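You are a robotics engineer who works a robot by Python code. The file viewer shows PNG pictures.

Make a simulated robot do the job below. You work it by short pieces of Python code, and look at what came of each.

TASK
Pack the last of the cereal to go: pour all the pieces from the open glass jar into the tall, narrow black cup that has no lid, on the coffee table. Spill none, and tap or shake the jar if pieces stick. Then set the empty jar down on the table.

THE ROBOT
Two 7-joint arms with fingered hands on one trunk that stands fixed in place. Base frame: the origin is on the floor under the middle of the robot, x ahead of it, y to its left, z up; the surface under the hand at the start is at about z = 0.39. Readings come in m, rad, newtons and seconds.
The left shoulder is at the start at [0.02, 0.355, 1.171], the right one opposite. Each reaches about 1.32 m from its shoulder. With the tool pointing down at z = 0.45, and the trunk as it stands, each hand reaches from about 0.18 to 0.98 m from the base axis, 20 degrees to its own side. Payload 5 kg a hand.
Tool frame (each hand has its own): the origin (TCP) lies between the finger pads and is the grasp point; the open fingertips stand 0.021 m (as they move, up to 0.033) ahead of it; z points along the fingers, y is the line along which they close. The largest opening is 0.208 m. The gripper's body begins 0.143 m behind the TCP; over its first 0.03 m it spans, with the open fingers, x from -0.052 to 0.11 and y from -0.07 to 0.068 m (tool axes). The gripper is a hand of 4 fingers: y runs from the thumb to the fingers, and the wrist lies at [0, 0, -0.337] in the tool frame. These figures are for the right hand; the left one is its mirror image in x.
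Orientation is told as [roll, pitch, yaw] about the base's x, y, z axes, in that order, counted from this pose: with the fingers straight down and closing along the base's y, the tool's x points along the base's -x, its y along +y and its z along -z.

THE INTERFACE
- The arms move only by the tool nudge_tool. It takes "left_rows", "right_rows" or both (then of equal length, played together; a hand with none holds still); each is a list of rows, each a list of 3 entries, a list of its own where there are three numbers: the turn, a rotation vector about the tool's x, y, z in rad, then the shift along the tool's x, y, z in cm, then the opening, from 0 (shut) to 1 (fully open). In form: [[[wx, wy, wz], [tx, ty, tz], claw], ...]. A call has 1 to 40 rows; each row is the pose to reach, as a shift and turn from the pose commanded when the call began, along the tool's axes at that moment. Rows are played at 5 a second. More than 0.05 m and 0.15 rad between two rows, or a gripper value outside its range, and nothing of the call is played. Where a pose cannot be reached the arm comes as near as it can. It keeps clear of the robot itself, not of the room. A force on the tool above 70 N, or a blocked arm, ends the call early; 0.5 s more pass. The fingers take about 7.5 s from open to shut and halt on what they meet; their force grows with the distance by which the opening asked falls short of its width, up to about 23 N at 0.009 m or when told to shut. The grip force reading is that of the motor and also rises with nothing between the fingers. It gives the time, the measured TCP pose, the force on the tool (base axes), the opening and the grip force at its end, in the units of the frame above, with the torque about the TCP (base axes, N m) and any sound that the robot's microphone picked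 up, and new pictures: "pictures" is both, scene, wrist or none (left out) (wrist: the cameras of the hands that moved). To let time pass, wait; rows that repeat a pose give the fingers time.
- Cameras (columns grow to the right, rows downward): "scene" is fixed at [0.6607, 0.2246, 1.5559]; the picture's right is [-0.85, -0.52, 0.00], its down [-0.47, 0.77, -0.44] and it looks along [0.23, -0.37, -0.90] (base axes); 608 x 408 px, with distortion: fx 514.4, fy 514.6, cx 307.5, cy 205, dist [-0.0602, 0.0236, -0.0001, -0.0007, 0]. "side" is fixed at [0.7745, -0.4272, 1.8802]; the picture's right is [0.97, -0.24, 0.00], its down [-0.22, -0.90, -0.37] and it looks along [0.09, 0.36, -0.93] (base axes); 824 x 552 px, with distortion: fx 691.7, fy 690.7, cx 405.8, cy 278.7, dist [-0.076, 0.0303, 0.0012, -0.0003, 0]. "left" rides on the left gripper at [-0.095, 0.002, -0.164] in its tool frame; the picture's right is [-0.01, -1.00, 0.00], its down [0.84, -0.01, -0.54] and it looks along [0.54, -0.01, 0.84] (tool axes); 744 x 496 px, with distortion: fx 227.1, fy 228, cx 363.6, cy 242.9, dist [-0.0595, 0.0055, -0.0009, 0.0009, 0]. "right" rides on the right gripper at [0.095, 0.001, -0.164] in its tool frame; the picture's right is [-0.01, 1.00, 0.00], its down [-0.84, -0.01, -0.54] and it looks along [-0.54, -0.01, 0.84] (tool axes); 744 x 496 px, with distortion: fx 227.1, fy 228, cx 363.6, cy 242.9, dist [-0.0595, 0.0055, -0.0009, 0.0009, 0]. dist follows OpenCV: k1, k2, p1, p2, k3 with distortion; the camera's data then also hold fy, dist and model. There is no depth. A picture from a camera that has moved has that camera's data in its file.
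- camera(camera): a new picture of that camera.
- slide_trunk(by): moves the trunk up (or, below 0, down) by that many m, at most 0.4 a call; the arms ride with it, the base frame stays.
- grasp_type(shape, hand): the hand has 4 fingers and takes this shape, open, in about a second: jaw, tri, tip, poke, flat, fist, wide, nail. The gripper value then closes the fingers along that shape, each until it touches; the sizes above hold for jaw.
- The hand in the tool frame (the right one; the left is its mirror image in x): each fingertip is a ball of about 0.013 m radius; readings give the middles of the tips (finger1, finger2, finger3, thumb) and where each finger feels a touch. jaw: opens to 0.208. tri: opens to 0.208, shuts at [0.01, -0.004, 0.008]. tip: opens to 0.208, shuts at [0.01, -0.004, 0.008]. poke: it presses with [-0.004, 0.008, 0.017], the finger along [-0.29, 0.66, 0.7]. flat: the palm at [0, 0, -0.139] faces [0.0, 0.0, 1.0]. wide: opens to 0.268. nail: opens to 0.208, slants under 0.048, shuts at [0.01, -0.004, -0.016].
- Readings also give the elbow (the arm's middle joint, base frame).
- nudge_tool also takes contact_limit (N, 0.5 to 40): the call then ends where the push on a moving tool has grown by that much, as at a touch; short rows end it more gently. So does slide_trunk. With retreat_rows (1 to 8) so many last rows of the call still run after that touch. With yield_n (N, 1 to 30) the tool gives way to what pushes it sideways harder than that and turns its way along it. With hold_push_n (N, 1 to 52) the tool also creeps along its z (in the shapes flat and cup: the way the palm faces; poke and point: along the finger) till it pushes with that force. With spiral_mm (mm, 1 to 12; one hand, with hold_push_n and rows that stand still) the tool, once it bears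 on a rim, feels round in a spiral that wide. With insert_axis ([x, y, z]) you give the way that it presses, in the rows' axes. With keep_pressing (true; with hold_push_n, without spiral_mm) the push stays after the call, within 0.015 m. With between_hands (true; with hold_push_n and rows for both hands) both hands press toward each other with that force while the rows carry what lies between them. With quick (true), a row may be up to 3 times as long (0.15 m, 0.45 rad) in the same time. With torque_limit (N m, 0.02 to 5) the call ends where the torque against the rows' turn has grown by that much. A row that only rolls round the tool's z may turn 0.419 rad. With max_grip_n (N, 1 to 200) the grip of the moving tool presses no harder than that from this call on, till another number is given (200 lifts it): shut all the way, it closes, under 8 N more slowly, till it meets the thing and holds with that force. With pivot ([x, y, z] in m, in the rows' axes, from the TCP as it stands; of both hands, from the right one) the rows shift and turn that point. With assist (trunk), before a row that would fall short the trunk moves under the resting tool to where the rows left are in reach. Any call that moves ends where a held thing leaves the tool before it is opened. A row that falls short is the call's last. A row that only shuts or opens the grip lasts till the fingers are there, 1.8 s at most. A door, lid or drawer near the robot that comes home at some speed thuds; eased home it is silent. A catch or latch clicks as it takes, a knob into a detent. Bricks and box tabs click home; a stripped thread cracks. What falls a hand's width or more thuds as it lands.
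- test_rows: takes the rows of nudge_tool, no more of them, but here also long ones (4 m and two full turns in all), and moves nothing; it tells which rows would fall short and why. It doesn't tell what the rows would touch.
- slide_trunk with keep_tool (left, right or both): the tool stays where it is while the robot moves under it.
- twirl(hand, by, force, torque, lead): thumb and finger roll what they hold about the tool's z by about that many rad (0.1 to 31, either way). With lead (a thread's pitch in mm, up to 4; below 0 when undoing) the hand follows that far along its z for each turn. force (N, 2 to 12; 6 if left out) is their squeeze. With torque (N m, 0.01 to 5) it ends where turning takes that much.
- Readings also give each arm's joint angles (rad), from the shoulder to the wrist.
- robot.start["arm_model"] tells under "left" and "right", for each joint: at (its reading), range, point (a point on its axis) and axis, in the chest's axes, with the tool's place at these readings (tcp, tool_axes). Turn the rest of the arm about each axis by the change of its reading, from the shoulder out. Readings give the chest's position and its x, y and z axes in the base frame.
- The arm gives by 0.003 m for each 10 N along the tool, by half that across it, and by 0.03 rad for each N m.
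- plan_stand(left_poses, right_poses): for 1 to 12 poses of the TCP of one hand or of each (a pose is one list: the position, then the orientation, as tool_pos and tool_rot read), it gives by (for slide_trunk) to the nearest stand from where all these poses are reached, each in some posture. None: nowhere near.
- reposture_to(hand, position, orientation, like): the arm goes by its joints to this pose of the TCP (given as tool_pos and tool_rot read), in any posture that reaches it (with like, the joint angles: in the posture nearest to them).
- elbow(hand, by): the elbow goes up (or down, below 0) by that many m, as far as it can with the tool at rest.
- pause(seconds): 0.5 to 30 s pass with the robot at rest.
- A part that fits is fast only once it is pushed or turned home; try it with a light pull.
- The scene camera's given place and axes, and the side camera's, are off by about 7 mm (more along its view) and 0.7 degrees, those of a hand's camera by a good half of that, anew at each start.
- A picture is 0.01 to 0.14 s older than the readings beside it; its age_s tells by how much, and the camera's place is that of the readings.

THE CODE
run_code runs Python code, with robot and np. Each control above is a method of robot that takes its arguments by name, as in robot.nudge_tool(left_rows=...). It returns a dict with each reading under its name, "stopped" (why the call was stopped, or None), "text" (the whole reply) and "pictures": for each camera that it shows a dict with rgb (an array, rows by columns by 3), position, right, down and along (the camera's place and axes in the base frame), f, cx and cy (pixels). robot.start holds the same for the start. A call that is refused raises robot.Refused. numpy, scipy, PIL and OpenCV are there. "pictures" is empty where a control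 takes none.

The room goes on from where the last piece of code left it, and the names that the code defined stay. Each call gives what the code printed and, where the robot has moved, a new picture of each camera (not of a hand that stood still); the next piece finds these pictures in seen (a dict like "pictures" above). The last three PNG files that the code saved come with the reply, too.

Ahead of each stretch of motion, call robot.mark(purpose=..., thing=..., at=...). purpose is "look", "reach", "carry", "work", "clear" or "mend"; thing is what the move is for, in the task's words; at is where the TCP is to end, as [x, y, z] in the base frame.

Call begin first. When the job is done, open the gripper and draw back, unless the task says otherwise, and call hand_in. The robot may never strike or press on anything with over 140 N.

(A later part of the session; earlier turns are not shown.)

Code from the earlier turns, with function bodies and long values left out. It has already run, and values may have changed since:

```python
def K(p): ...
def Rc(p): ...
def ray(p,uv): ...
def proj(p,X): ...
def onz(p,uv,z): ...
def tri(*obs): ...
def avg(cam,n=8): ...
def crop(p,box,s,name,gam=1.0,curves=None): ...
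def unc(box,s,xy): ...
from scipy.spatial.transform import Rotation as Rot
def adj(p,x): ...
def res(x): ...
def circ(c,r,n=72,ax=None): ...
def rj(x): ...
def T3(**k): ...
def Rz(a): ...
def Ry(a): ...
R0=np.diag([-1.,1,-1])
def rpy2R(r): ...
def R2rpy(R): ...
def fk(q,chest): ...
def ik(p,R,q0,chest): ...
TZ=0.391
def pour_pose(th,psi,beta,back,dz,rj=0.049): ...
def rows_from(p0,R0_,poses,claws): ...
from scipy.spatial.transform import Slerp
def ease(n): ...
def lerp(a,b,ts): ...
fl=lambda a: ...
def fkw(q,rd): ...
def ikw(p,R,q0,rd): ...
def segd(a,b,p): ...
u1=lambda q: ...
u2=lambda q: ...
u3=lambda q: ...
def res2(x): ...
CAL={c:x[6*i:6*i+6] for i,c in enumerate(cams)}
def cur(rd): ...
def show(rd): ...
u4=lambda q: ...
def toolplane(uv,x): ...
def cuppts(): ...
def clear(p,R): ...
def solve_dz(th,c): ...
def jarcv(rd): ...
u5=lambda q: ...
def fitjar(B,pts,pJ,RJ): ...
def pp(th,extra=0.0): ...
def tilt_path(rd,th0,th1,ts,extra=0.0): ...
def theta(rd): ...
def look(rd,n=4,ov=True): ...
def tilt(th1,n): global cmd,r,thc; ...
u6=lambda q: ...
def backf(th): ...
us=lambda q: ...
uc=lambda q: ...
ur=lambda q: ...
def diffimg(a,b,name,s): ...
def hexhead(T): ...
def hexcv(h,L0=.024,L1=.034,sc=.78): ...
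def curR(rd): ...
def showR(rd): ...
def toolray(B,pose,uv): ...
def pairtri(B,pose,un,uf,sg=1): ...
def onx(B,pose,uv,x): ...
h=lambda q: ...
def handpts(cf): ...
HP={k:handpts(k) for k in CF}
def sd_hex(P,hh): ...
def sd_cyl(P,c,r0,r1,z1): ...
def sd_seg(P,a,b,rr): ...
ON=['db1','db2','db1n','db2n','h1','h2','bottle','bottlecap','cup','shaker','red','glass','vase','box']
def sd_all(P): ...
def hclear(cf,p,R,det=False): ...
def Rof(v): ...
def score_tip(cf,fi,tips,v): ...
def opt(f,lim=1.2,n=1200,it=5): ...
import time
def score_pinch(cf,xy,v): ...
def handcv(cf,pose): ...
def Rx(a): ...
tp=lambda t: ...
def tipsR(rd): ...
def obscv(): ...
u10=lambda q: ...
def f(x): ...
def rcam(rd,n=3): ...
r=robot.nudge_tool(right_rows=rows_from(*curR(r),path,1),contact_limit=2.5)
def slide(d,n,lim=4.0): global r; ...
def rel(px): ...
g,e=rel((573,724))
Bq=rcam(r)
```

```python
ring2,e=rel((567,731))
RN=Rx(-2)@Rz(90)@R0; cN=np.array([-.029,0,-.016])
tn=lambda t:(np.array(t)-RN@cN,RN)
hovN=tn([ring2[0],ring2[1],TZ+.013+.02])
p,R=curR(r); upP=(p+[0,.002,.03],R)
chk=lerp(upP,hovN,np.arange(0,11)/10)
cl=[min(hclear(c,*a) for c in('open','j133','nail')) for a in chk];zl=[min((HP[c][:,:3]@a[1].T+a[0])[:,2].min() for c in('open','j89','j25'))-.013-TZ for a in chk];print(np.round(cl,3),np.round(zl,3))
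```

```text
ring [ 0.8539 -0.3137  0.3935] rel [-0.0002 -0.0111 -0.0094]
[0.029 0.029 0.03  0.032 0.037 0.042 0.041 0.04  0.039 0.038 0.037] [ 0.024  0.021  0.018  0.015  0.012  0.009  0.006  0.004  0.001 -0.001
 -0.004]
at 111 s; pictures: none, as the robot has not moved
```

```python
hovN=tn([ring2[0],ring2[1],TZ+.013+.042]); low=tn([ring2[0],ring2[1],TZ+.013+.015])
robot.mark(purpose="mend",thing="spilled cereal piece",at=fl(low[0]))
r=robot.nudge_tool(right_rows=rows_from(p,R,lerp((p,R),upP,[.15,.55,1]),1))
r=robot.grasp_type(shape='nail',hand='right')
path=lerp(curR(r),hovN,ease(30))+lerp(hovN,low,ease(5))
r=robot.nudge_tool(right_rows=rows_from(*curR(r),path,list(np.linspace(.97,.125,30))+[.125]*5)); showR(r); print(tipsR(r)); r11=r
Bq=rcam(r);crop(Bq,(280,170,460,320),8,'a.png',0.45,[(circ(ring2,.007,16),(0,255,255))])
```

```text
time: 119.8
right_tool_pos: [0.854, -0.3416, 0.4038]
right_tool_rot: [0.004, 0.041, 1.575]
right_ft_force: [-0.2, 0.0, 0.2]
right_moment: [-0.05, 0.0, -0.04]
right_width: 0.0253
right_grasp_force: 0.2
right_shape: nail
right_fingertips: [[0.029, 0.0248, -0.015], [-0.0294, 0.0266, -0.0164], [-0.0283, -0.0257, -0.0167], [0.0299, -0.0254, -0.0153]]
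right_joint angles: [1.688, 0.613, -1.749, 1.37, -1.581, 1.408, 0.757]
right_elbow: [0.4934, -0.6196, 0.8299]
right joints allow a turn about the tool's z of: [2.094, -3.665]
chest position: [0.0365, -0.0, 0.8517]
[[ 0.8294 -0.3701  0.4201]
 [ 0.8273 -0.3117  0.4191]
 [ 0.8796 -0.3125  0.4192]
 [ 0.8796 -0.3707  0.4202]]
at 120 s; pictures: scene, right, side, a.png
```

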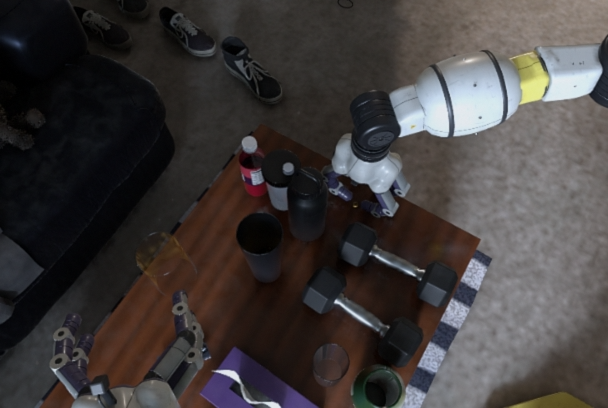

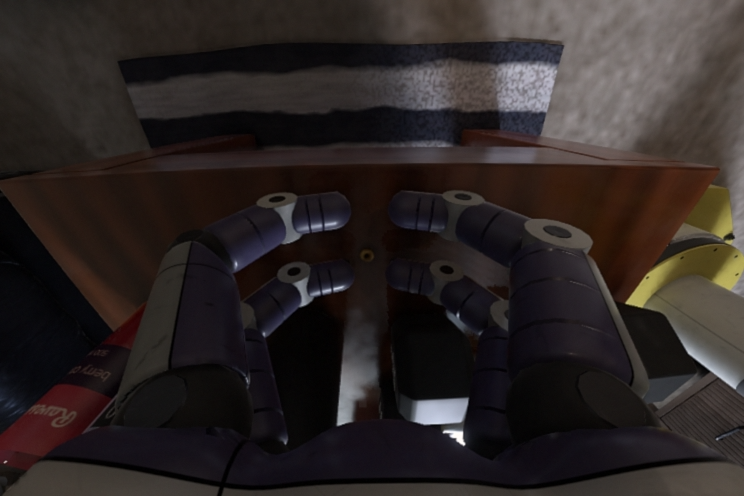

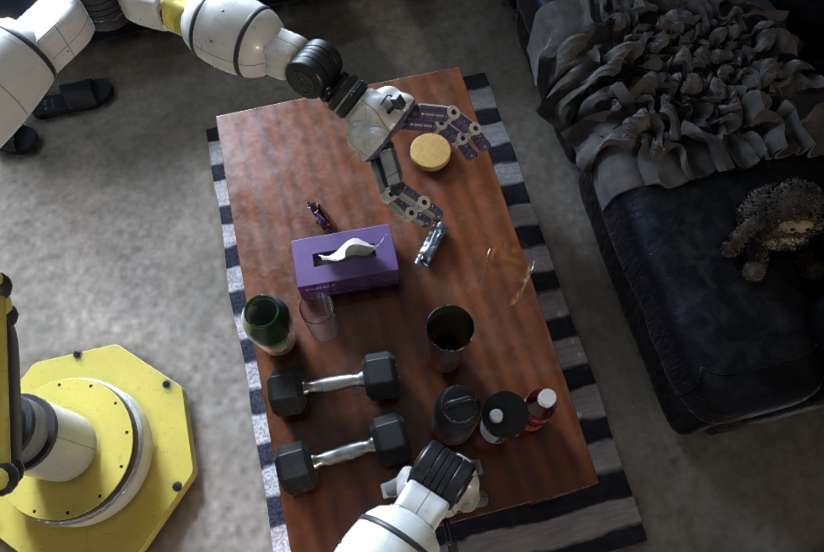

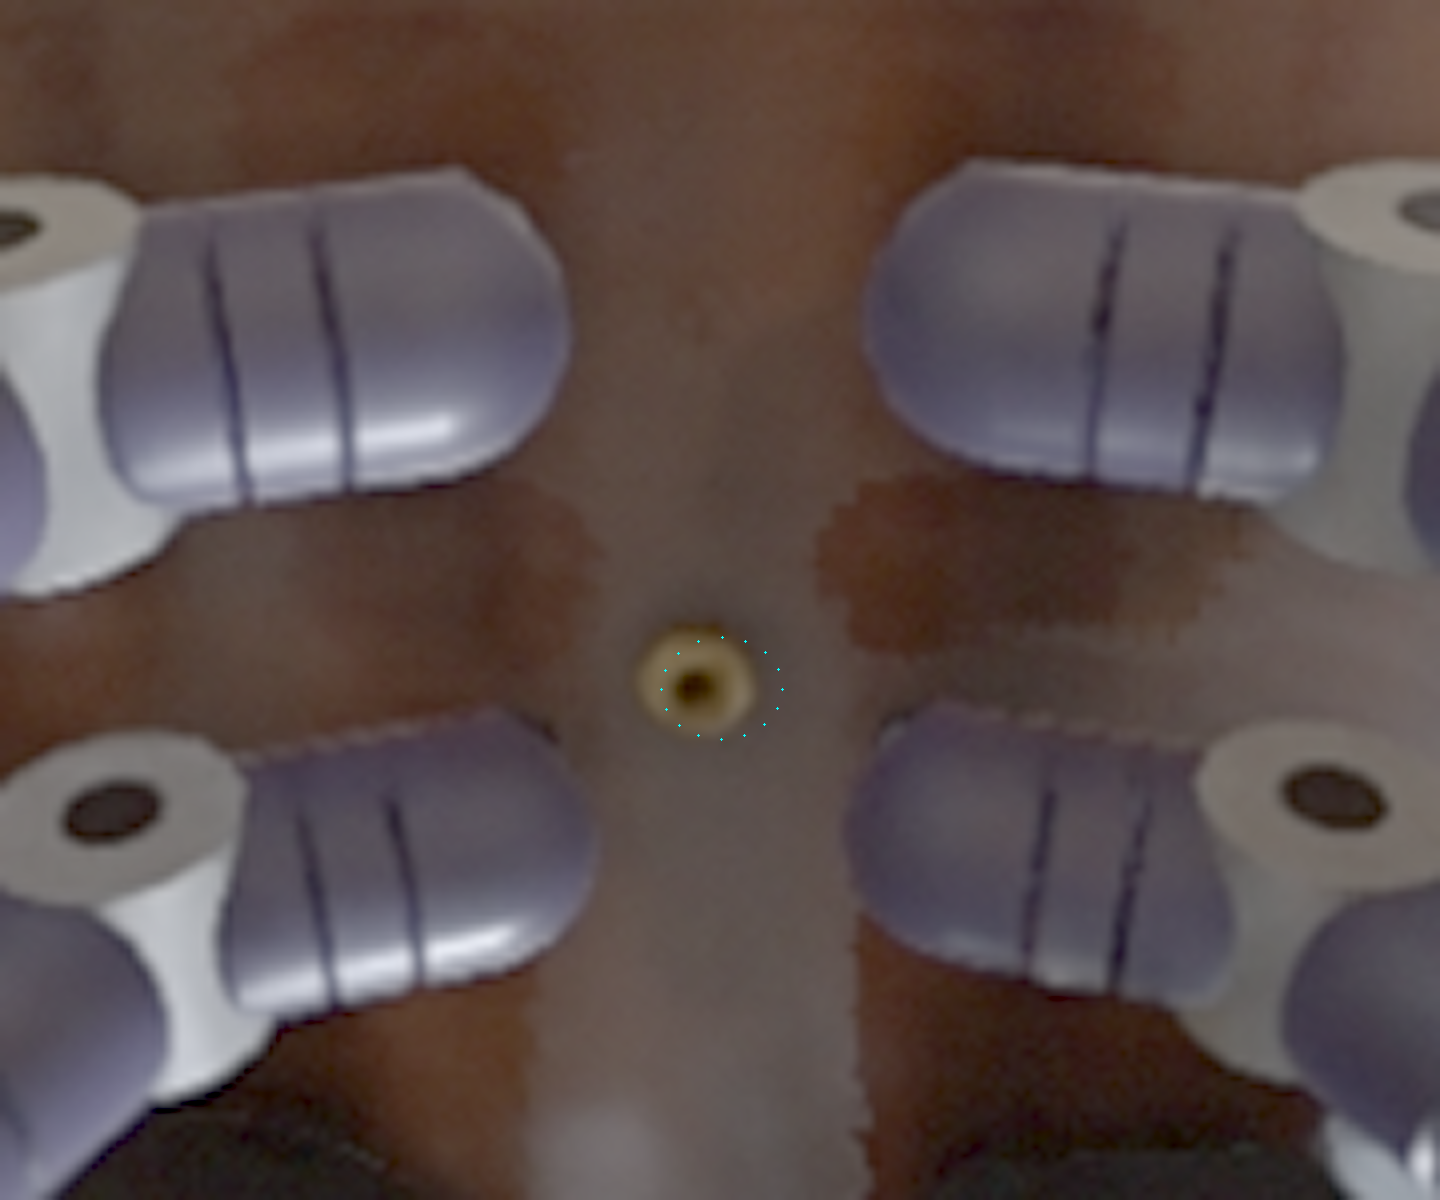

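```python
ring3=onz(Bq,unc((280,170),8,(697,683)),.3935);t=tipsR(r);m=(t[1]+t[2])/2;d=ring3-m;print(ring3,d)
p,R=curR(r)
dz=[.004,.008,.011,.0125,.014,.0155,.017,.0185,.02]
path=[(p+np.r_[d[:2]*min(1,(i+1)/2),-z],R) for i,z in enumerate(dz)]
robot.mark(purpose="mend",thing="spilled cereal piece",at=fl(path[4][0]))
r=robot.nudge_tool(right_rows=rows_from(p,R,path,.125),contact_limit=3); showR(r); print(tipsR(r))
Bq=rcam(r);crop(Bq,(280,170,460,320),8,'a.png',0.45,[(circ(ring3,.007,16),(0,255,255))])
crop(adj(avg('scene',6),CAL['scene']),(315,165,405,235),12,'b.png',0.45)
```

```text
[ 0.8567 -0.3146  0.3935] [ 0.0032 -0.0025 -0.0257]
time: 122.1
right_tool_pos: [0.8567, -0.346, 0.3885]
right_tool_rot: [0.002, 0.039, 1.575]
right_ft_force: [-0.1, 0.3, 0.9]
right_moment: [0.03, 0.0, -0.02]
right_width: 0.0257
right_grasp_force: 0.1
right_shape: nail
right_fingertips: [[0.029, 0.0248, -0.015], [-0.0294, 0.0266, -0.0164], [-0.0283, -0.0257, -0.0167], [0.0299, -0.0254, -0.0153]]
right_touch: [-, [-0.0366, 0.0174, -0.003], [-0.0367, -0.0166, -0.0021], -]
right_joint angles: [1.669, 0.609, -1.751, 1.353, -1.59, 1.391, 0.747]
right_elbow: [0.4958, -0.6144, 0.8205]
right joints allow a turn about the tool's z of: [2.269, -3.665]
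chest position: [0.0365, -0.0, 0.8517]
stopped in row 9 (right hand): the force on the tool changed by as much as was asked; the commanded pose now lies on the row's line, as far along as the tool got
[[ 0.832  -0.3745  0.4047]
 [ 0.83   -0.3161  0.4038]
 [ 0.8823 -0.317   0.404 ]
 [ 0.8823 -0.3752  0.4049]]
at 122 s; pictures: scene, right, side, a.png, b.png
```

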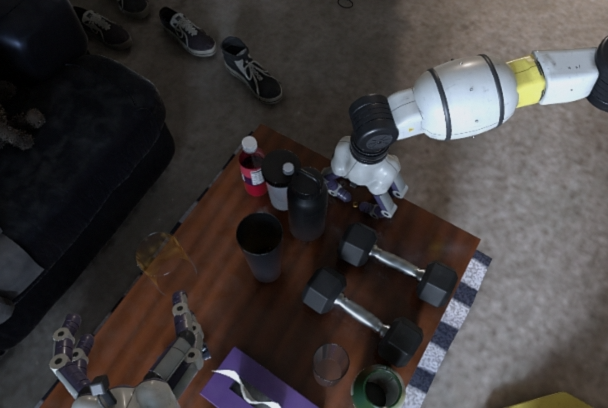

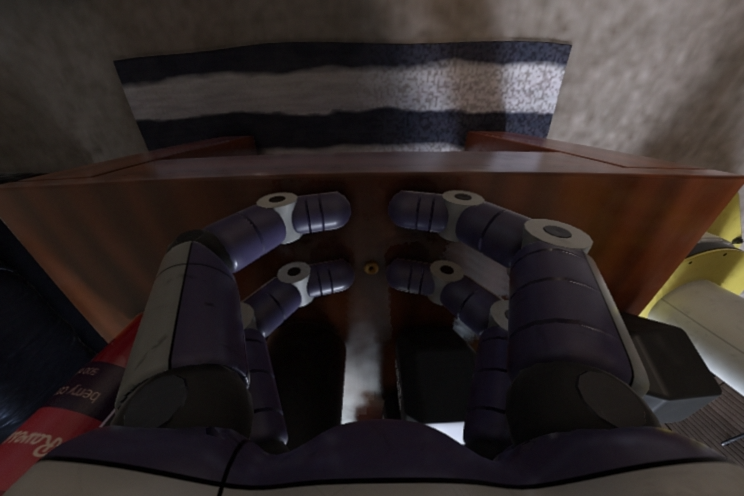

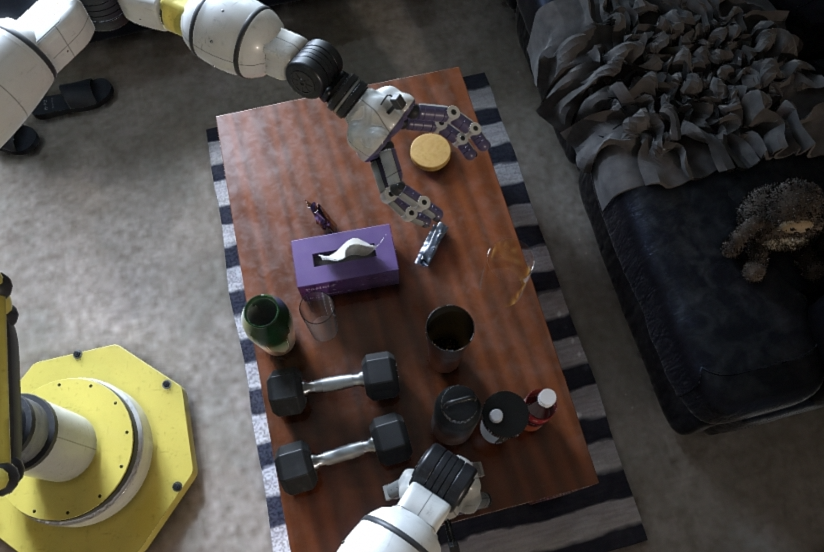

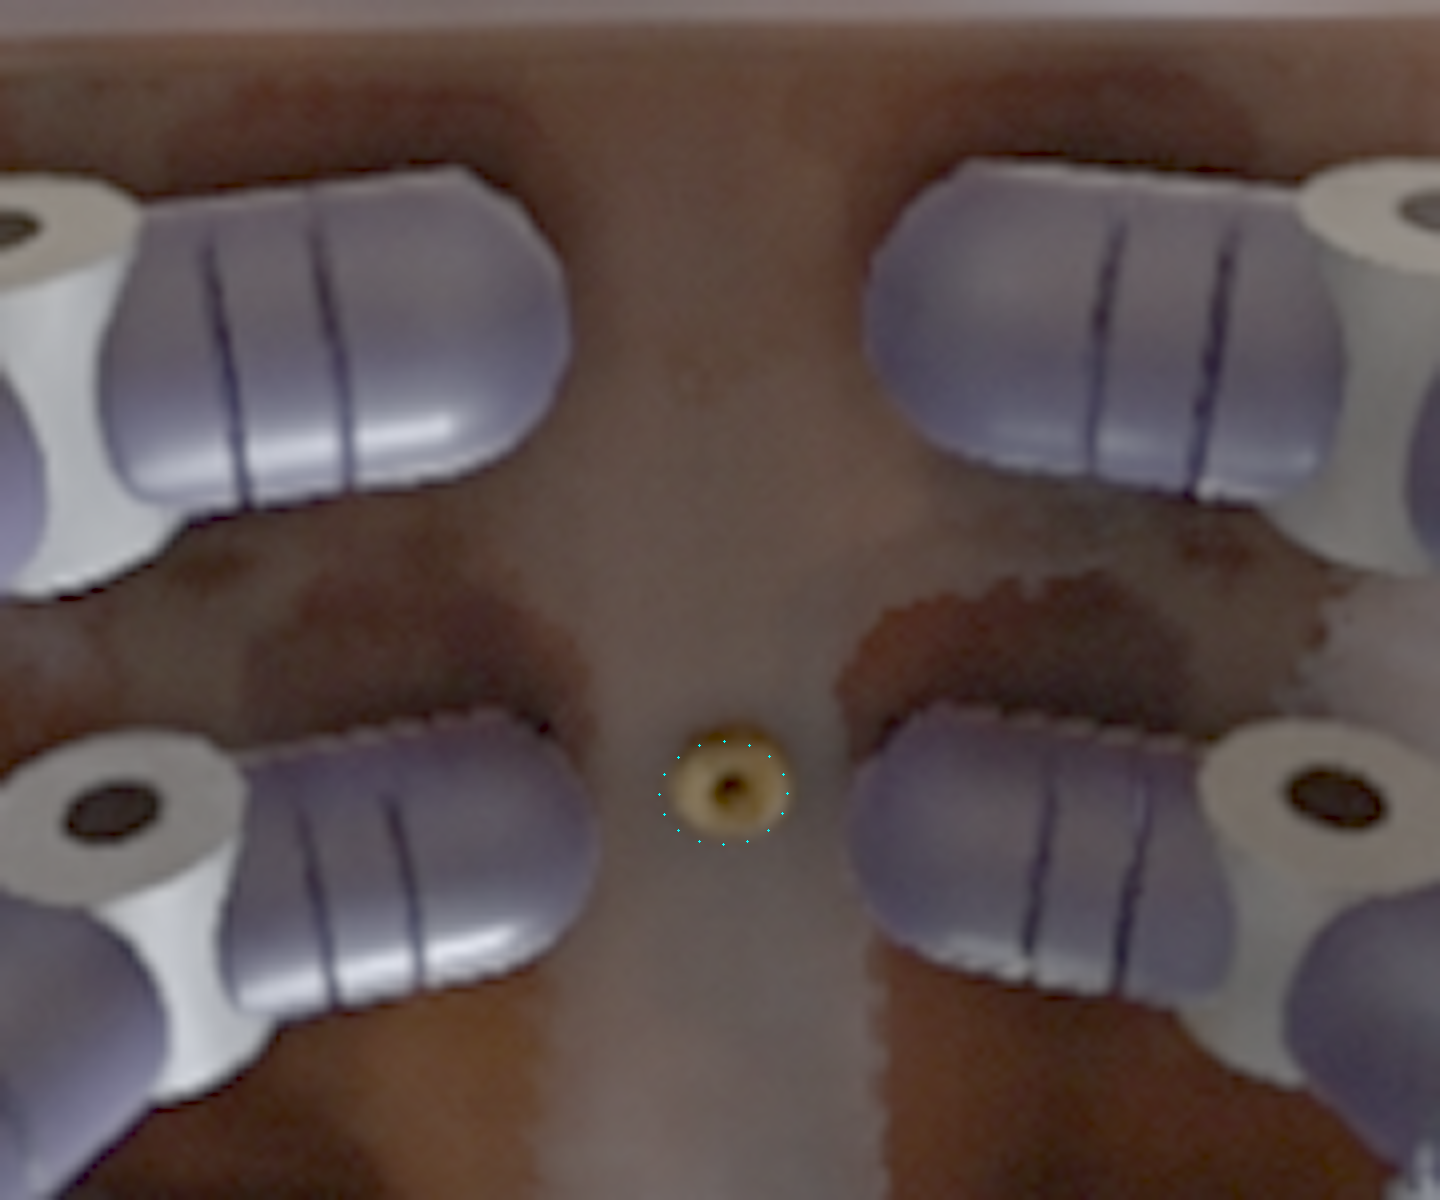

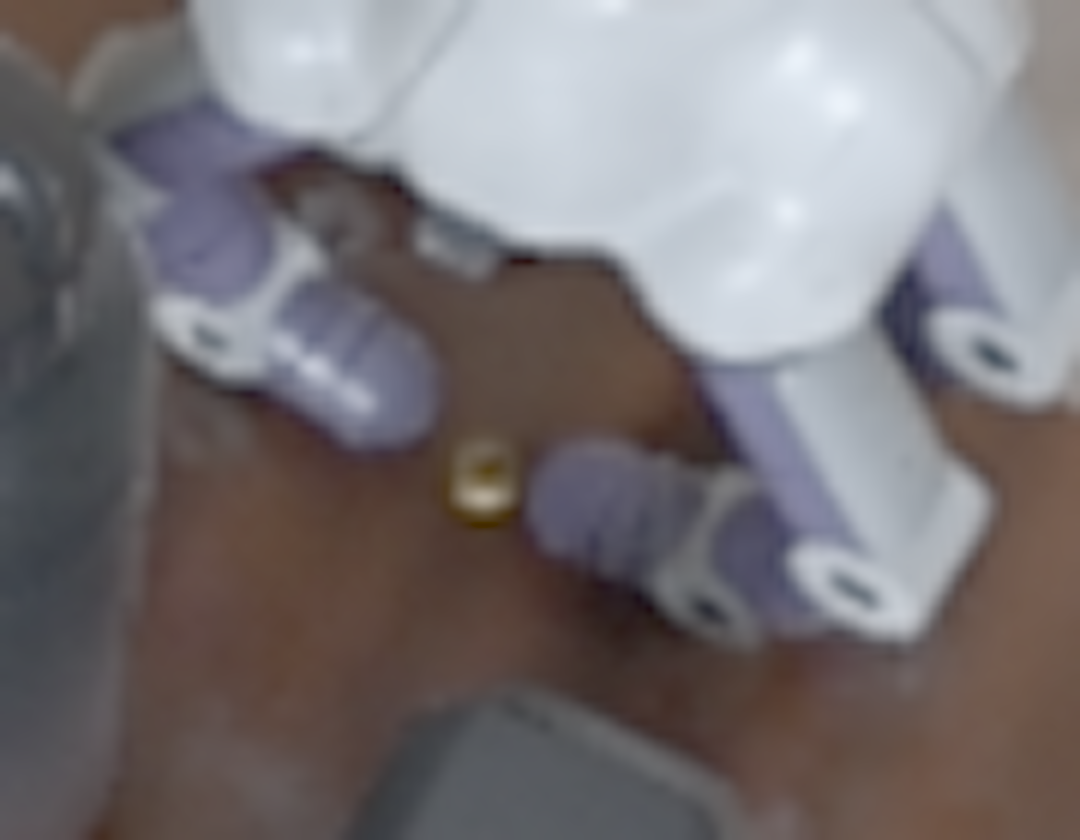

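```python
r=robot.nudge_tool(right_rows=[[[0,0,0],[0,0,0],.125]]*2+[[[0,0,0],[0,0,0],0.0]]*3,max_grip_n=4,hold_push_n=3); showR(r); print(tipsR(r))
Bq=rcam(r);crop(Bq,(280,170,460,320),8,'a.png',0.45,[(circ(ring3,.007,16),(0,255,255))])
crop(adj(avg('scene',6),CAL['scene']),(315,165,405,235),12,'b.png',0.45)
```

```text
time: 124.6
right_tool_pos: [0.8567, -0.3461, 0.3885]
right_tool_rot: [0.002, 0.039, 1.574]
right_ft_force: [-0.1, -0.1, 2.7]
right_mean force: [0.25, 0.07, 2.95]
right_moment: [0.08, 0.01, -0.01]
right_width: 0.0
right_grasp_force: 3.8
right_shape: nail
right_fingertips: [[0.0284, 0.0101, -0.0133], [-0.0293, 0.0133, -0.0164], [-0.0291, -0.0074, -0.0161], [0.029, -0.0108, -0.0144]]
right_joint angles: [1.669, 0.609, -1.751, 1.353, -1.59, 1.391, 0.747]
right_elbow: [0.4958, -0.6144, 0.8205]
right joints allow a turn about the tool's z of: [2.269, -3.665]
chest position: [0.0364, -0.0, 0.8517]
[[ 0.8467 -0.374   0.4029]
 [ 0.8433 -0.3162  0.4038]
 [ 0.864  -0.3164  0.4034]
 [ 0.8676 -0.3745  0.404 ]]
at 125 s; pictures: scene, right, side, a.png, b.png
```

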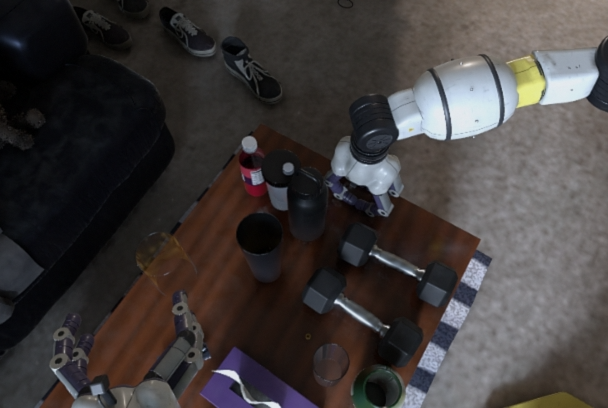

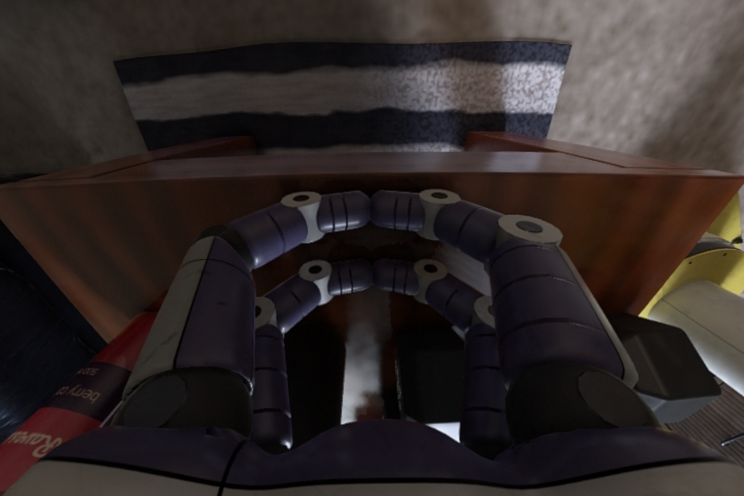

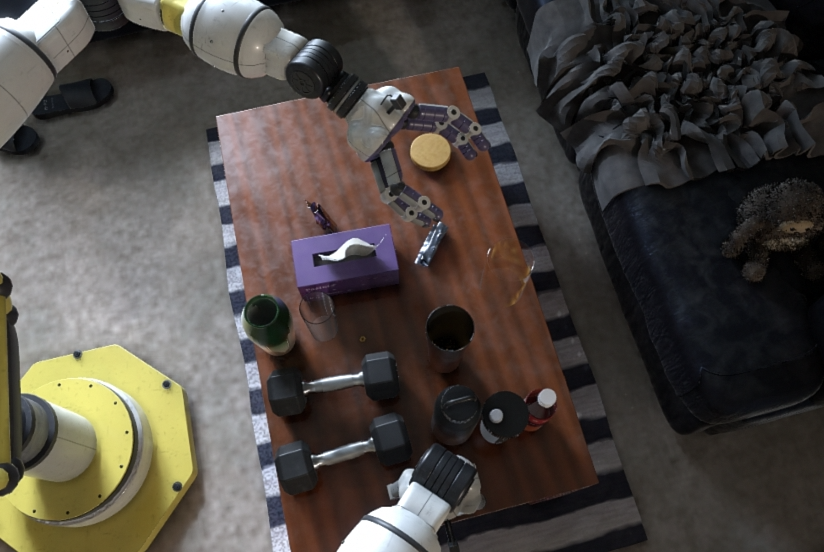

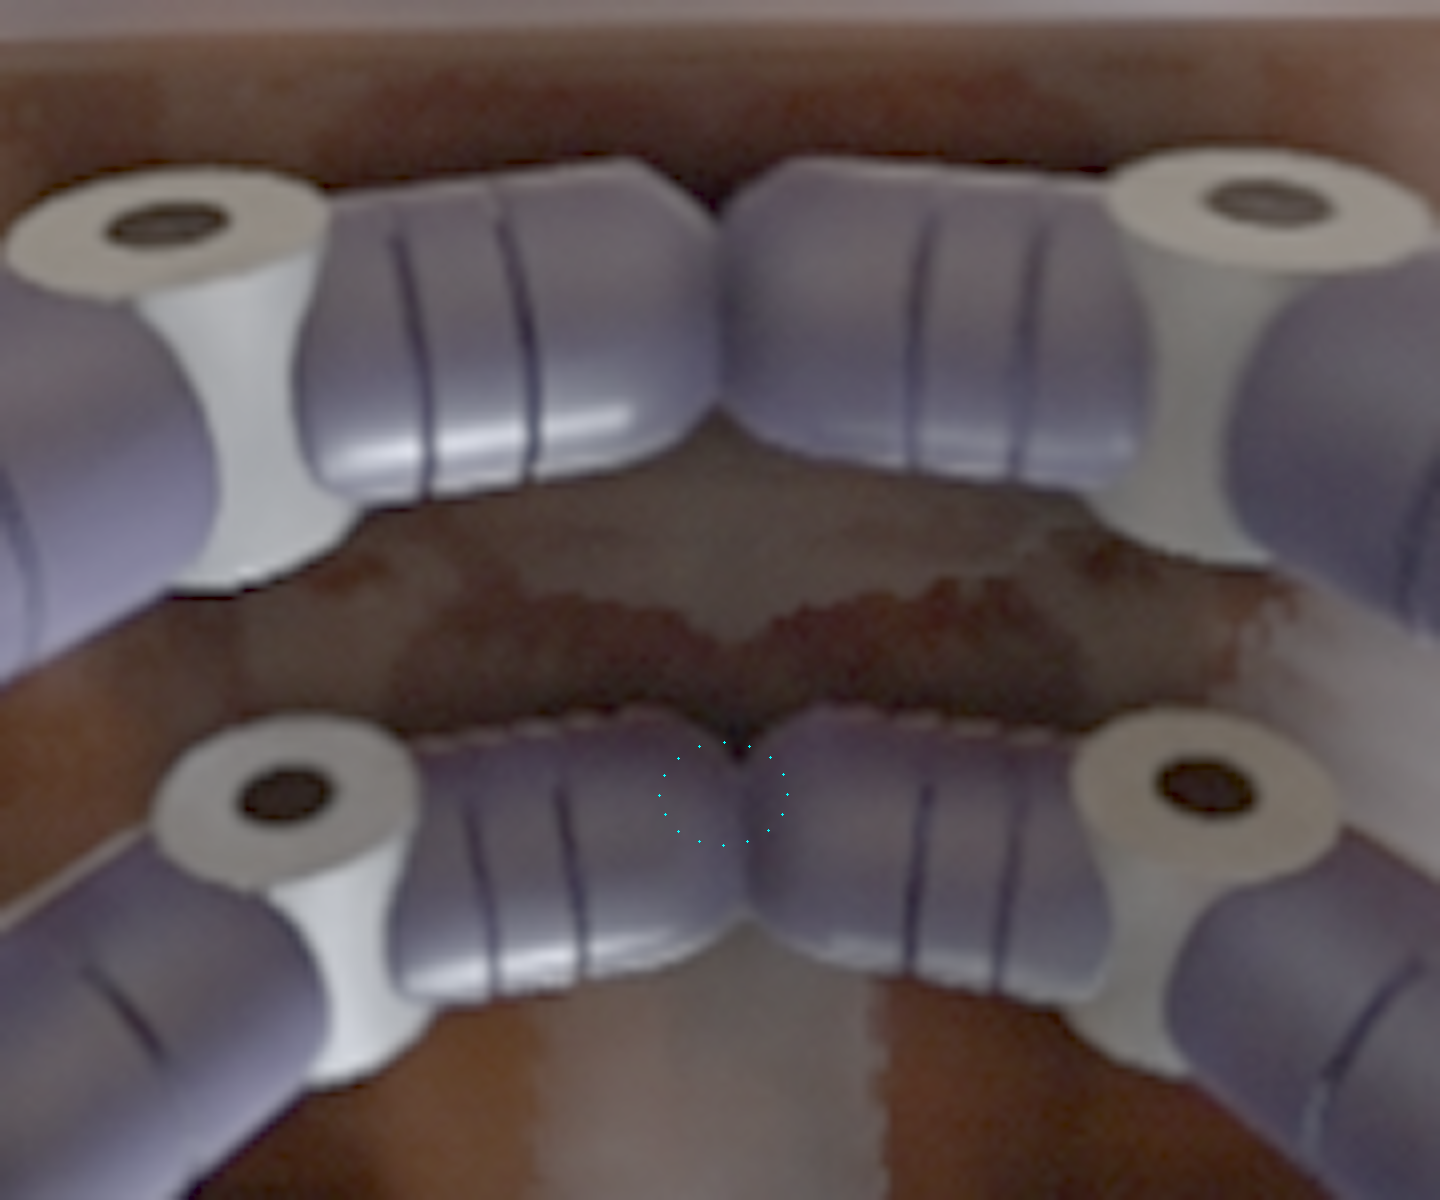

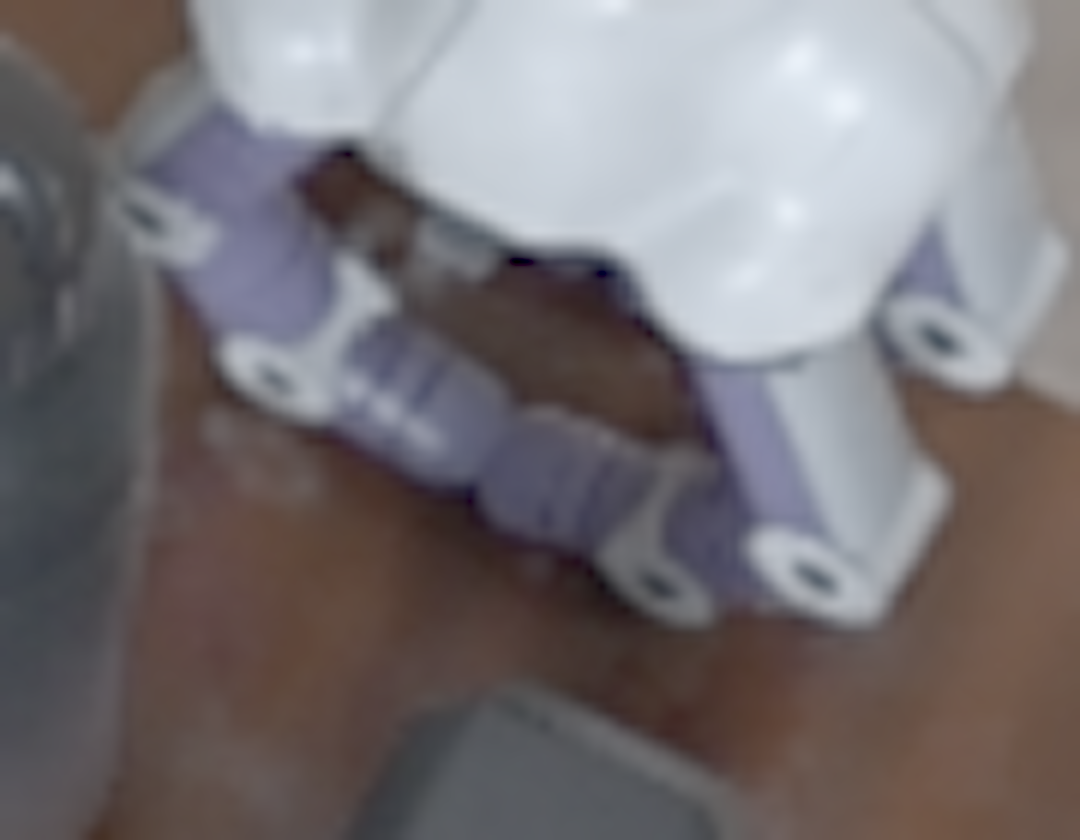

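```python
Bn={c:adj(avg(c,8),CAL[c]) for c in ['side','scene','left']}
def findring(B,uv,w=7):
    a=B['rgbf'][int(uv[1])-w:int(uv[1])+w+1,int(uv[0])-w:int(uv[0])+w+1];g=a[...,1]-a[...,2]*.5;g=np.clip(g-np.median(g)-.25*(g.max()-np.median(g)),0,None)
    yy,xx=np.mgrid[-w:w+1,-w:w+1];return np.array([int(uv[0])+(g*xx).sum()/g.sum(),int(uv[1])+(g*yy).sum()/g.sum()])
a,b=findring(Bn['side'],(362,339)),findring(Bn['scene'],(308,336));print(a,b)
ring4,e=tri((Bn['side'],a),(Bn['scene'],b));print(ring4,e,onz(Bn['side'],a,.3935),onz(Bn['scene'],b,.3935))
g=np.array([[a,b,0] for a in np.radians(np.arange(-180,180,10)) for b in np.radians([2,12,25,35])])
s_=score_pinch('nail',ring4[:2],g)
for i in np.argsort(-s_)[:8]: print(np.degrees(g[i,:2]).round(),round(s_[i],4))
xs=np.arange(.76,.93,.02);print('      ',xs)
for y in np.arange(.02,.11,.02):
    print('%.2f'%y,'  '.join('%4.0f(%4d,%2d)'%(s_.max()*1000,*np.degrees(g[s_.argmax(),:2]).round()) for s_ in [score_pinch('nail',(x_,y),g) for x_ in xs]))
crop(Bn['side'],(280,240,500,420),6,'a.png',0.55)
crop(Bn['scene'],(200,230,420,408),6,'b.png',0.5)
```

```text
[362.1142 338.4585] [307.7253 336.5728]
[0.784 0.031 0.394] [0.0007, 0.0007] [0.7833 0.031  0.3935] [0.7847 0.0311 0.3935]
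[150.  12.] -0.0074
[-80.   2.] -0.0081
[130.  35.] -0.0121
[140.  25.] -0.0122
[160.   2.] -0.015
[150.   2.] -0.015
[-70.   2.] -0.0151
[160.  12.] -0.0153
       [0.76 0.78 0.8  0.82 0.84 0.86 0.88 0.9  0.92]
0.02  -17( 140,25)    -8( 140,12)    -2( 130,12)     2(  40, 2)     9(  80, 2)    11(  90, 2)     2(  90, 2)    -6( -60,25)   -12( -70,25)
0.04  -14( -60, 2)   -10( -70, 2)    -7( -80, 2)    -5( 120,25)     6(  80,12)    21(  90, 2)    13(  80, 2)     7( -60,25)     3( -70,25)
0.06  -15( -40, 2)   -10( -50, 2)   -10( -60, 2)   -10( -70, 2)     4(  90,12)    10( -90,12)    11( -90,12)    15( -50,12)    16( -80,12)
0.08  -18(  40, 2)   -18(  40, 2)   -13( -50, 2)    -1( -60, 2)     5( -70, 2)    20( -90,12)    23( -90,12)    25( -80,12)    33( -70,12)
0.10  -18(  60, 2)   -18(  60, 2)   -18(  50,12)   -11( -90, 2)     5( -90, 2)    19( -90, 2)    23( -80, 2)    30( -80, 2)    34( -60,12)
at 125 s; pictures: a.png, b.png
```

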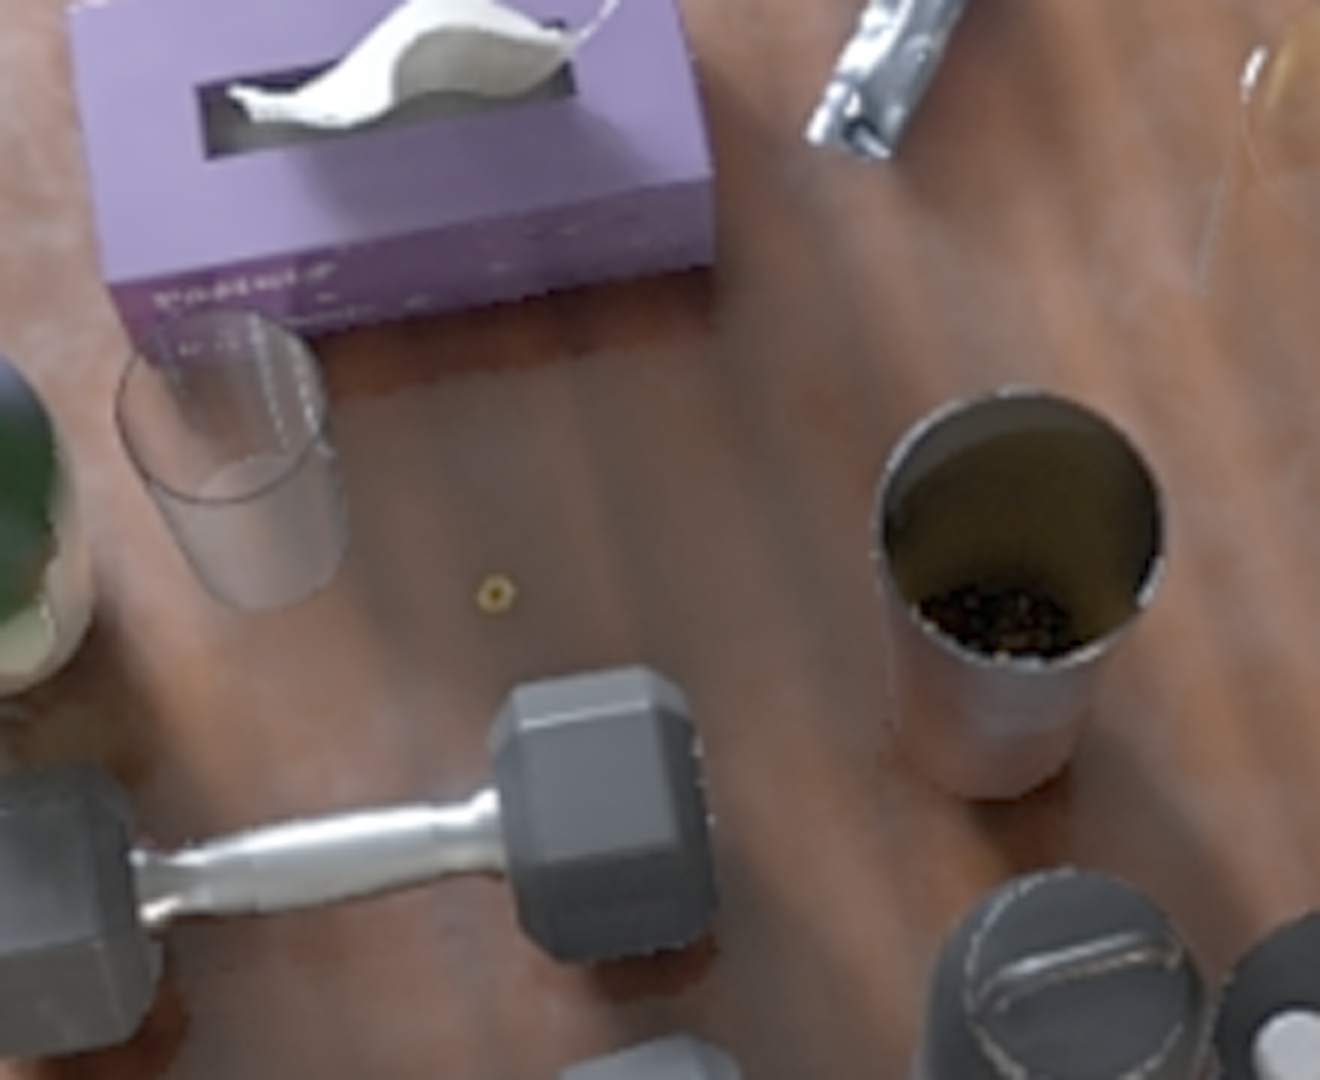

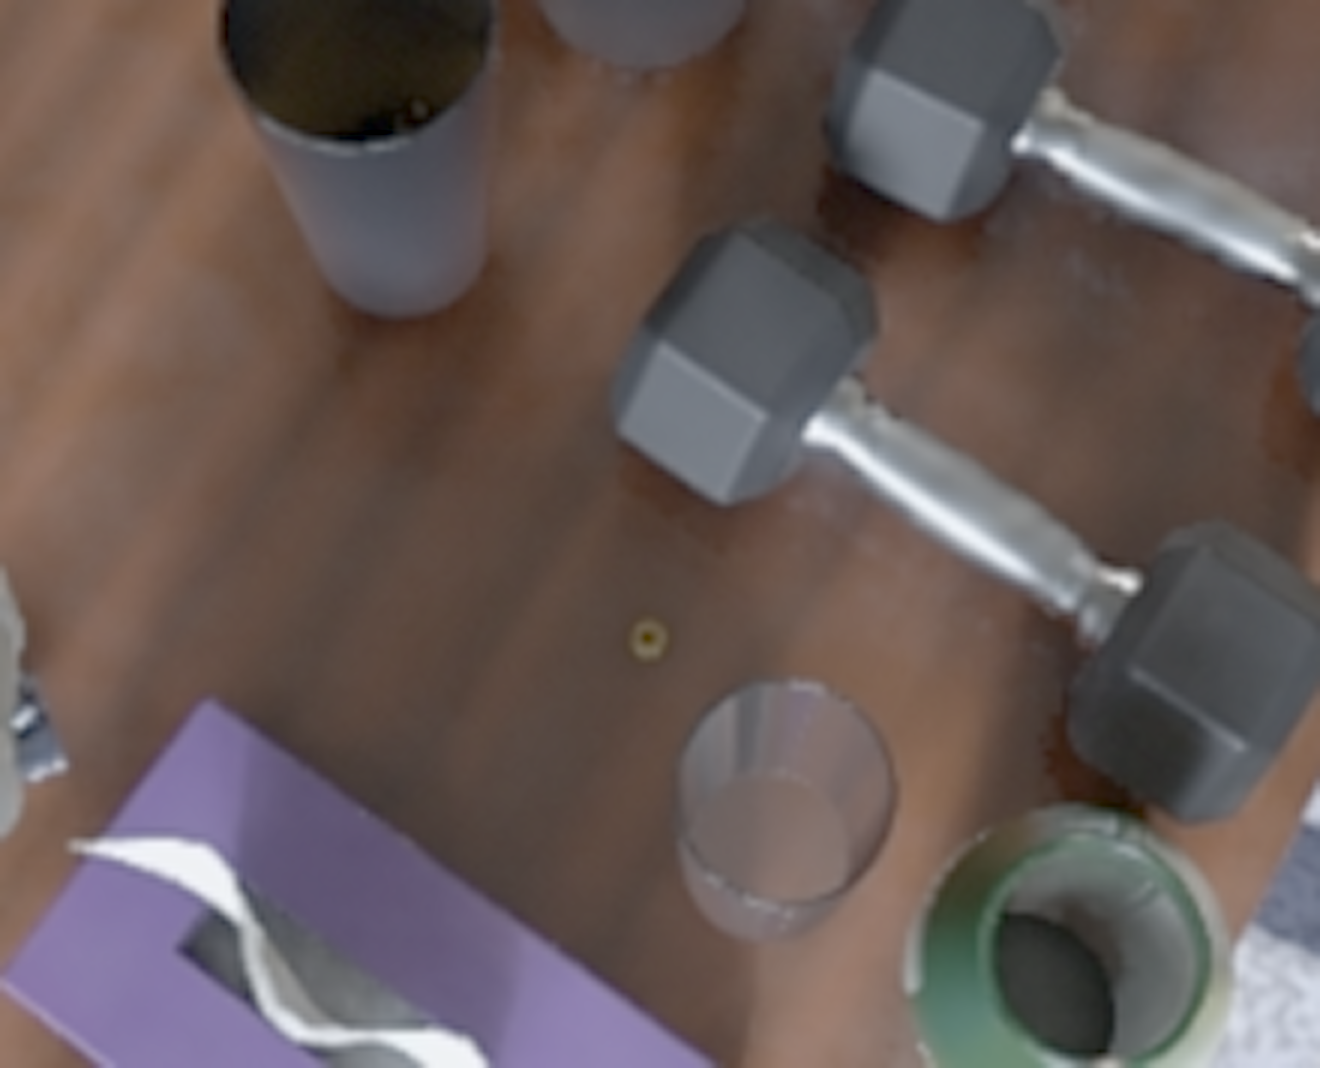

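```python
pl,Rl=cur(r); LH=HP['j170'].copy(); LH[:,0]*=-1; LHp=LH[:,:3]@Rl.T+pl; sel=np.r_[0:72:3,72:len(LH):3]; LHp=LHp[sel];LHr=LH[sel,3]+.005
_sd=sd_all
def sd_all(P,_f=_sd):
    tis=np.linalg.norm(np.maximum(np.abs(P-[.81,.205,.52])-[.085,.025,.045],0),axis=-1)
    lh=(np.linalg.norm(P[...,None,:]-LHp,axis=-1)-LHr).min(-1)
    return np.concatenate([_f(P),np.stack([tis,lh,sd_cyl(P,(1.118,.077),.05,.05,.56)],-1)],-1)
ON+=['tissue','lefthand','jar']
tgt=np.array([.862,.042]);u=(tgt-ring4[:2]);Ld=np.linalg.norm(u);u/=Ld
tips=[np.r_[ring4[:2]+u*s_,.404] for s_ in np.linspace(-.02,Ld-.011,4)]
t0=time.time()
for cf in('open','j133','wide'):
    for fi in range(4):
        def ff(v): return np.minimum(score_tip(cf,fi,tips,v),.018)-.002*np.abs(v[:,0]-np.pi/2)-.006*np.hypot(v[:,1],v[:,2])
        s_,v=opt(ff,lim=.7,n=500,it=4);R=Rof(v[None])[0];print(cf,fi,round(float(score_tip(cf,fi,tips,v[None])[0]),4),np.degrees(v).round(0),'z',R[:,2].round(2),'x',R[:,0].round(2))
print(time.time()-t0)
```

```text
open 0 0.0046 [-19. -22.   3.] z [-0.04 -0.37 -0.93] x [-0.95  0.31 -0.08]
open 1 -0.001 [108.  15.  28.] z [-0.47  0.25 -0.85] x [ 0.21 -0.9  -0.38]
open 2 0.0013 [177.  49. -23.] z [ 0.35  0.73 -0.59] x [ 0.93 -0.19  0.31]
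open 3 0.0019 [141. -13.   4.] z [-0.08 -0.23 -0.97] x [ 0.78 -0.63  0.09]
j133 0 -0.0013 [-4. -0. -8.] z [ 0.13 -0.   -0.99] x [-0.99  0.07 -0.13]
j133 1 -0.0078 [  2.  34. -17.] z [ 0.27  0.56 -0.78] x [-0.95  0.06 -0.29]
j133 2 -0.006 [18. -0. -4.] z [ 0.08 -0.   -1.  ] x [-0.95 -0.32 -0.07]
j133 3 -0.002 [142.   1.   1.] z [-0.02  0.02 -1.  ] x [ 0.79 -0.61 -0.03]
wide 0 0.0119 [ -8. -21. -10.] z [ 0.17 -0.35 -0.92] x [-0.97  0.11 -0.22]
wide 1 0.017 [26. 46.  1.] z [-0.02  0.72 -0.69] x [-0.9  -0.31 -0.3 ]
wide 2 0.018 [-166.   45.  -10.] z [ 0.15  0.7  -0.7 ] x [0.94 0.11 0.31]
wide 3 0.0165 [13. 32. 27.] z [-0.43  0.52 -0.74] x [-0.9  -0.32  0.3 ]
15.36633563041687
at 125 s; pictures: none, as the robot has not moved
```

```python
best=[]
for yw in(-10,0,10,20):
  for lx in(-14,-18,-22,-26):
    for ly in(-6,-10,-14,-18,-22):
      R=Ry(ly)@Rx(lx)@Rz(yw)@R0;f0=HP['wide'][0,:3]
      c=[hclear('wide',t-R@f0,R) for t in [tips[0]+[0,0,.1],tips[0]+[0,0,.05]]+tips];best.append((min(c),yw,lx,ly,np.round(c,3)))
best.sort(key=lambda a:-a[0])
for b in best[:8]:print(b)
best.sort(key=lambda a:-min(a[4][:3]));print(best[:3])
best.sort(key=lambda a:-a[4][-1]);print(best[:3])
```

```text
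(np.float64(0.011125956619576612), -10, -22, -6, array([0.015, 0.011, 0.013, 0.029, 0.019, 0.015]))
(np.float64(0.0074596229175146085), -10, -22, -10, array([0.013, 0.007, 0.009, 0.025, 0.018, 0.015]))
(np.float64(0.006267516739628956), -10, -26, -6, array([0.013, 0.006, 0.008, 0.025, 0.038, 0.018]))
(np.float64(0.004517182623808125), 0, -22, -18, array([0.01 , 0.005, 0.007, 0.022, 0.022, 0.005]))
(np.float64(0.004354593895396153), -10, -22, -14, array([0.01 , 0.004, 0.006, 0.02 , 0.019, 0.01 ]))
(np.float64(0.0029333942761171124), 0, -18, -22, array([0.01 , 0.009, 0.01 , 0.009, 0.006, 0.003]))
(np.float64(0.002688530609283122), 0, -22, -22, array([0.008, 0.003, 0.004, 0.017, 0.019, 0.014]))
(np.float64(0.002260098152979107), -10, -26, -10, array([0.01 , 0.002, 0.004, 0.018, 0.034, 0.032]))
[(np.float64(-0.027021322064143656), 0, -18, -6, array([ 0.018,  0.02 ,  0.017,  0.012,  0.002, -0.027])), (np.float64(0.0004831485825861747), -10, -18, -6, array([0.017, 0.016, 0.018, 0.016, 0.002, 0.   ])), (np.float64(-0.017353701287845545), 0, -18, -10, array([ 0.016,  0.017,  0.019,  0.012,  0.009, -0.017]))]
[(np.float64(0.002260098152979107), -10, -26, -10, array([0.01 , 0.002, 0.004, 0.018, 0.034, 0.032])), (np.float64(-0.001161562154076274), -10, -26, -14, array([ 0.008, -0.001,  0.   ,  0.012,  0.028,  0.028])), (np.float64(-0.004006060399843355), -10, -26, -18, array([ 0.006, -0.004, -0.002,  0.007,  0.019,  0.022]))]
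at 125 s; pictures: none, as the robot has not moved
```

```python
Ra=Ry(-8)@Rx(-18)@Rz(-5)@R0; Rb=Ry(-10)@Rx(-26)@Rz(-10)@R0; f0=np.array([.029,.1473,-.011])
hov=(tips[0]+[.004,0,.11]-Ra@f0,Ra)
p,R=curR(r);c1=p+[-.02,0,.2];c2=np.array([.74,-.27,.6]);sl=Slerp([0,1],Rot.from_matrix([R,Ra]))
path=[((1-t)**3*p+3*t*(1-t)**2*c1+3*t*t*(1-t)*c2+t**3*hov[0],sl(np.clip((t-.2)/.8,0,1)).as_matrix()) for t in ease(24)]
cl=[round(float(hclear('nail',*a)),3) for a in path];print(cl,[hclear(c,*hov,True) for c in('j133','open','wide')])
s2_=Slerp([0,1],Rot.from_matrix([Ra,Rb]))
push=[(tips[0]+(tips[-1]-tips[0])*t-s2_(t).as_matrix()@f0,s2_(t).as_matrix()) for t in np.linspace(0,1,7)]
print([round(float(hclear('wide',*a)),3) for a in push])
t=robot.test_rows(right_rows=rows_from(p,R,path+push,0))['text'];print(t)
assert min(cl)>.02 and t.startswith('every')
robot.mark(purpose="mend",thing="spilled cereal piece",at=fl(hov[0]))
r=robot.nudge_tool(right_rows=rows_from(p,R,path,np.r_[[0.02]*3,np.linspace(.04,.56,21)]))
r=robot.grasp_type(shape='wide',hand='right');showR(r);print(tipsR(r))
Bq=rcam(r);crop(Bq,(420,60,744,340),4,'a.png',0.45,[(circ(ring4,.007,16),(0,255,255)),(circ([.706,.073,.541],.038),(255,0,0)),(circ([.706,.073,.392],.033),(255,0,0))])
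```

```text
[0.039, 0.039, 0.041, 0.041, 0.045, 0.043, 0.04, 0.044, 0.05, 0.055, 0.058, 0.061, 0.064, 0.066, 0.068, 0.069, 0.07, 0.071, 0.073, 0.075, 0.075, 0.068, 0.063, 0.062] [{'db2': 0.0301}, {'db2': 0.0333, 'glass': 0.0391}, {'glass': 0.0206}]
[0.018, 0.022, 0.025, 0.022, 0.025, 0.03, 0.032]
every row is in reach
right fingertips at the last pose, as now bent (base frame): [[0.818, -0.078, 0.46], [0.873, -0.084, 0.475], [0.868, -0.104, 0.484], [0.812, -0.096, 0.469]]
time: 131.1
right_tool_pos: [0.7787, -0.1151, 0.5502]
right_tool_rot: [-0.305, -0.167, -0.086]
right_ft_force: [0.1, 0.4, -0.3]
right_moment: [-0.04, 0.05, 0.0]
right_width: 0.2315
right_grasp_force: 0.0
right_shape: wide
right_fingertips: [[0.0292, 0.1472, -0.0113], [-0.0289, 0.1471, -0.0105], [-0.0292, -0.1476, -0.0109], [0.029, -0.1422, -0.0091]]
right_joint angles: [1.876, 0.246, -1.749, 1.525, -1.634, 1.702, 2.936]
right_elbow: [0.5559, -0.445, 0.9227]
chest position: [0.037, -0.0007, 0.8501]
[[ 0.7679  0.0302  0.5124]
 [ 0.8251  0.0249  0.5213]
 [ 0.7865 -0.2538  0.609 ]
 [ 0.7303 -0.2443  0.596 ]]
at 131 s; pictures: scene, right, side, a.png
```

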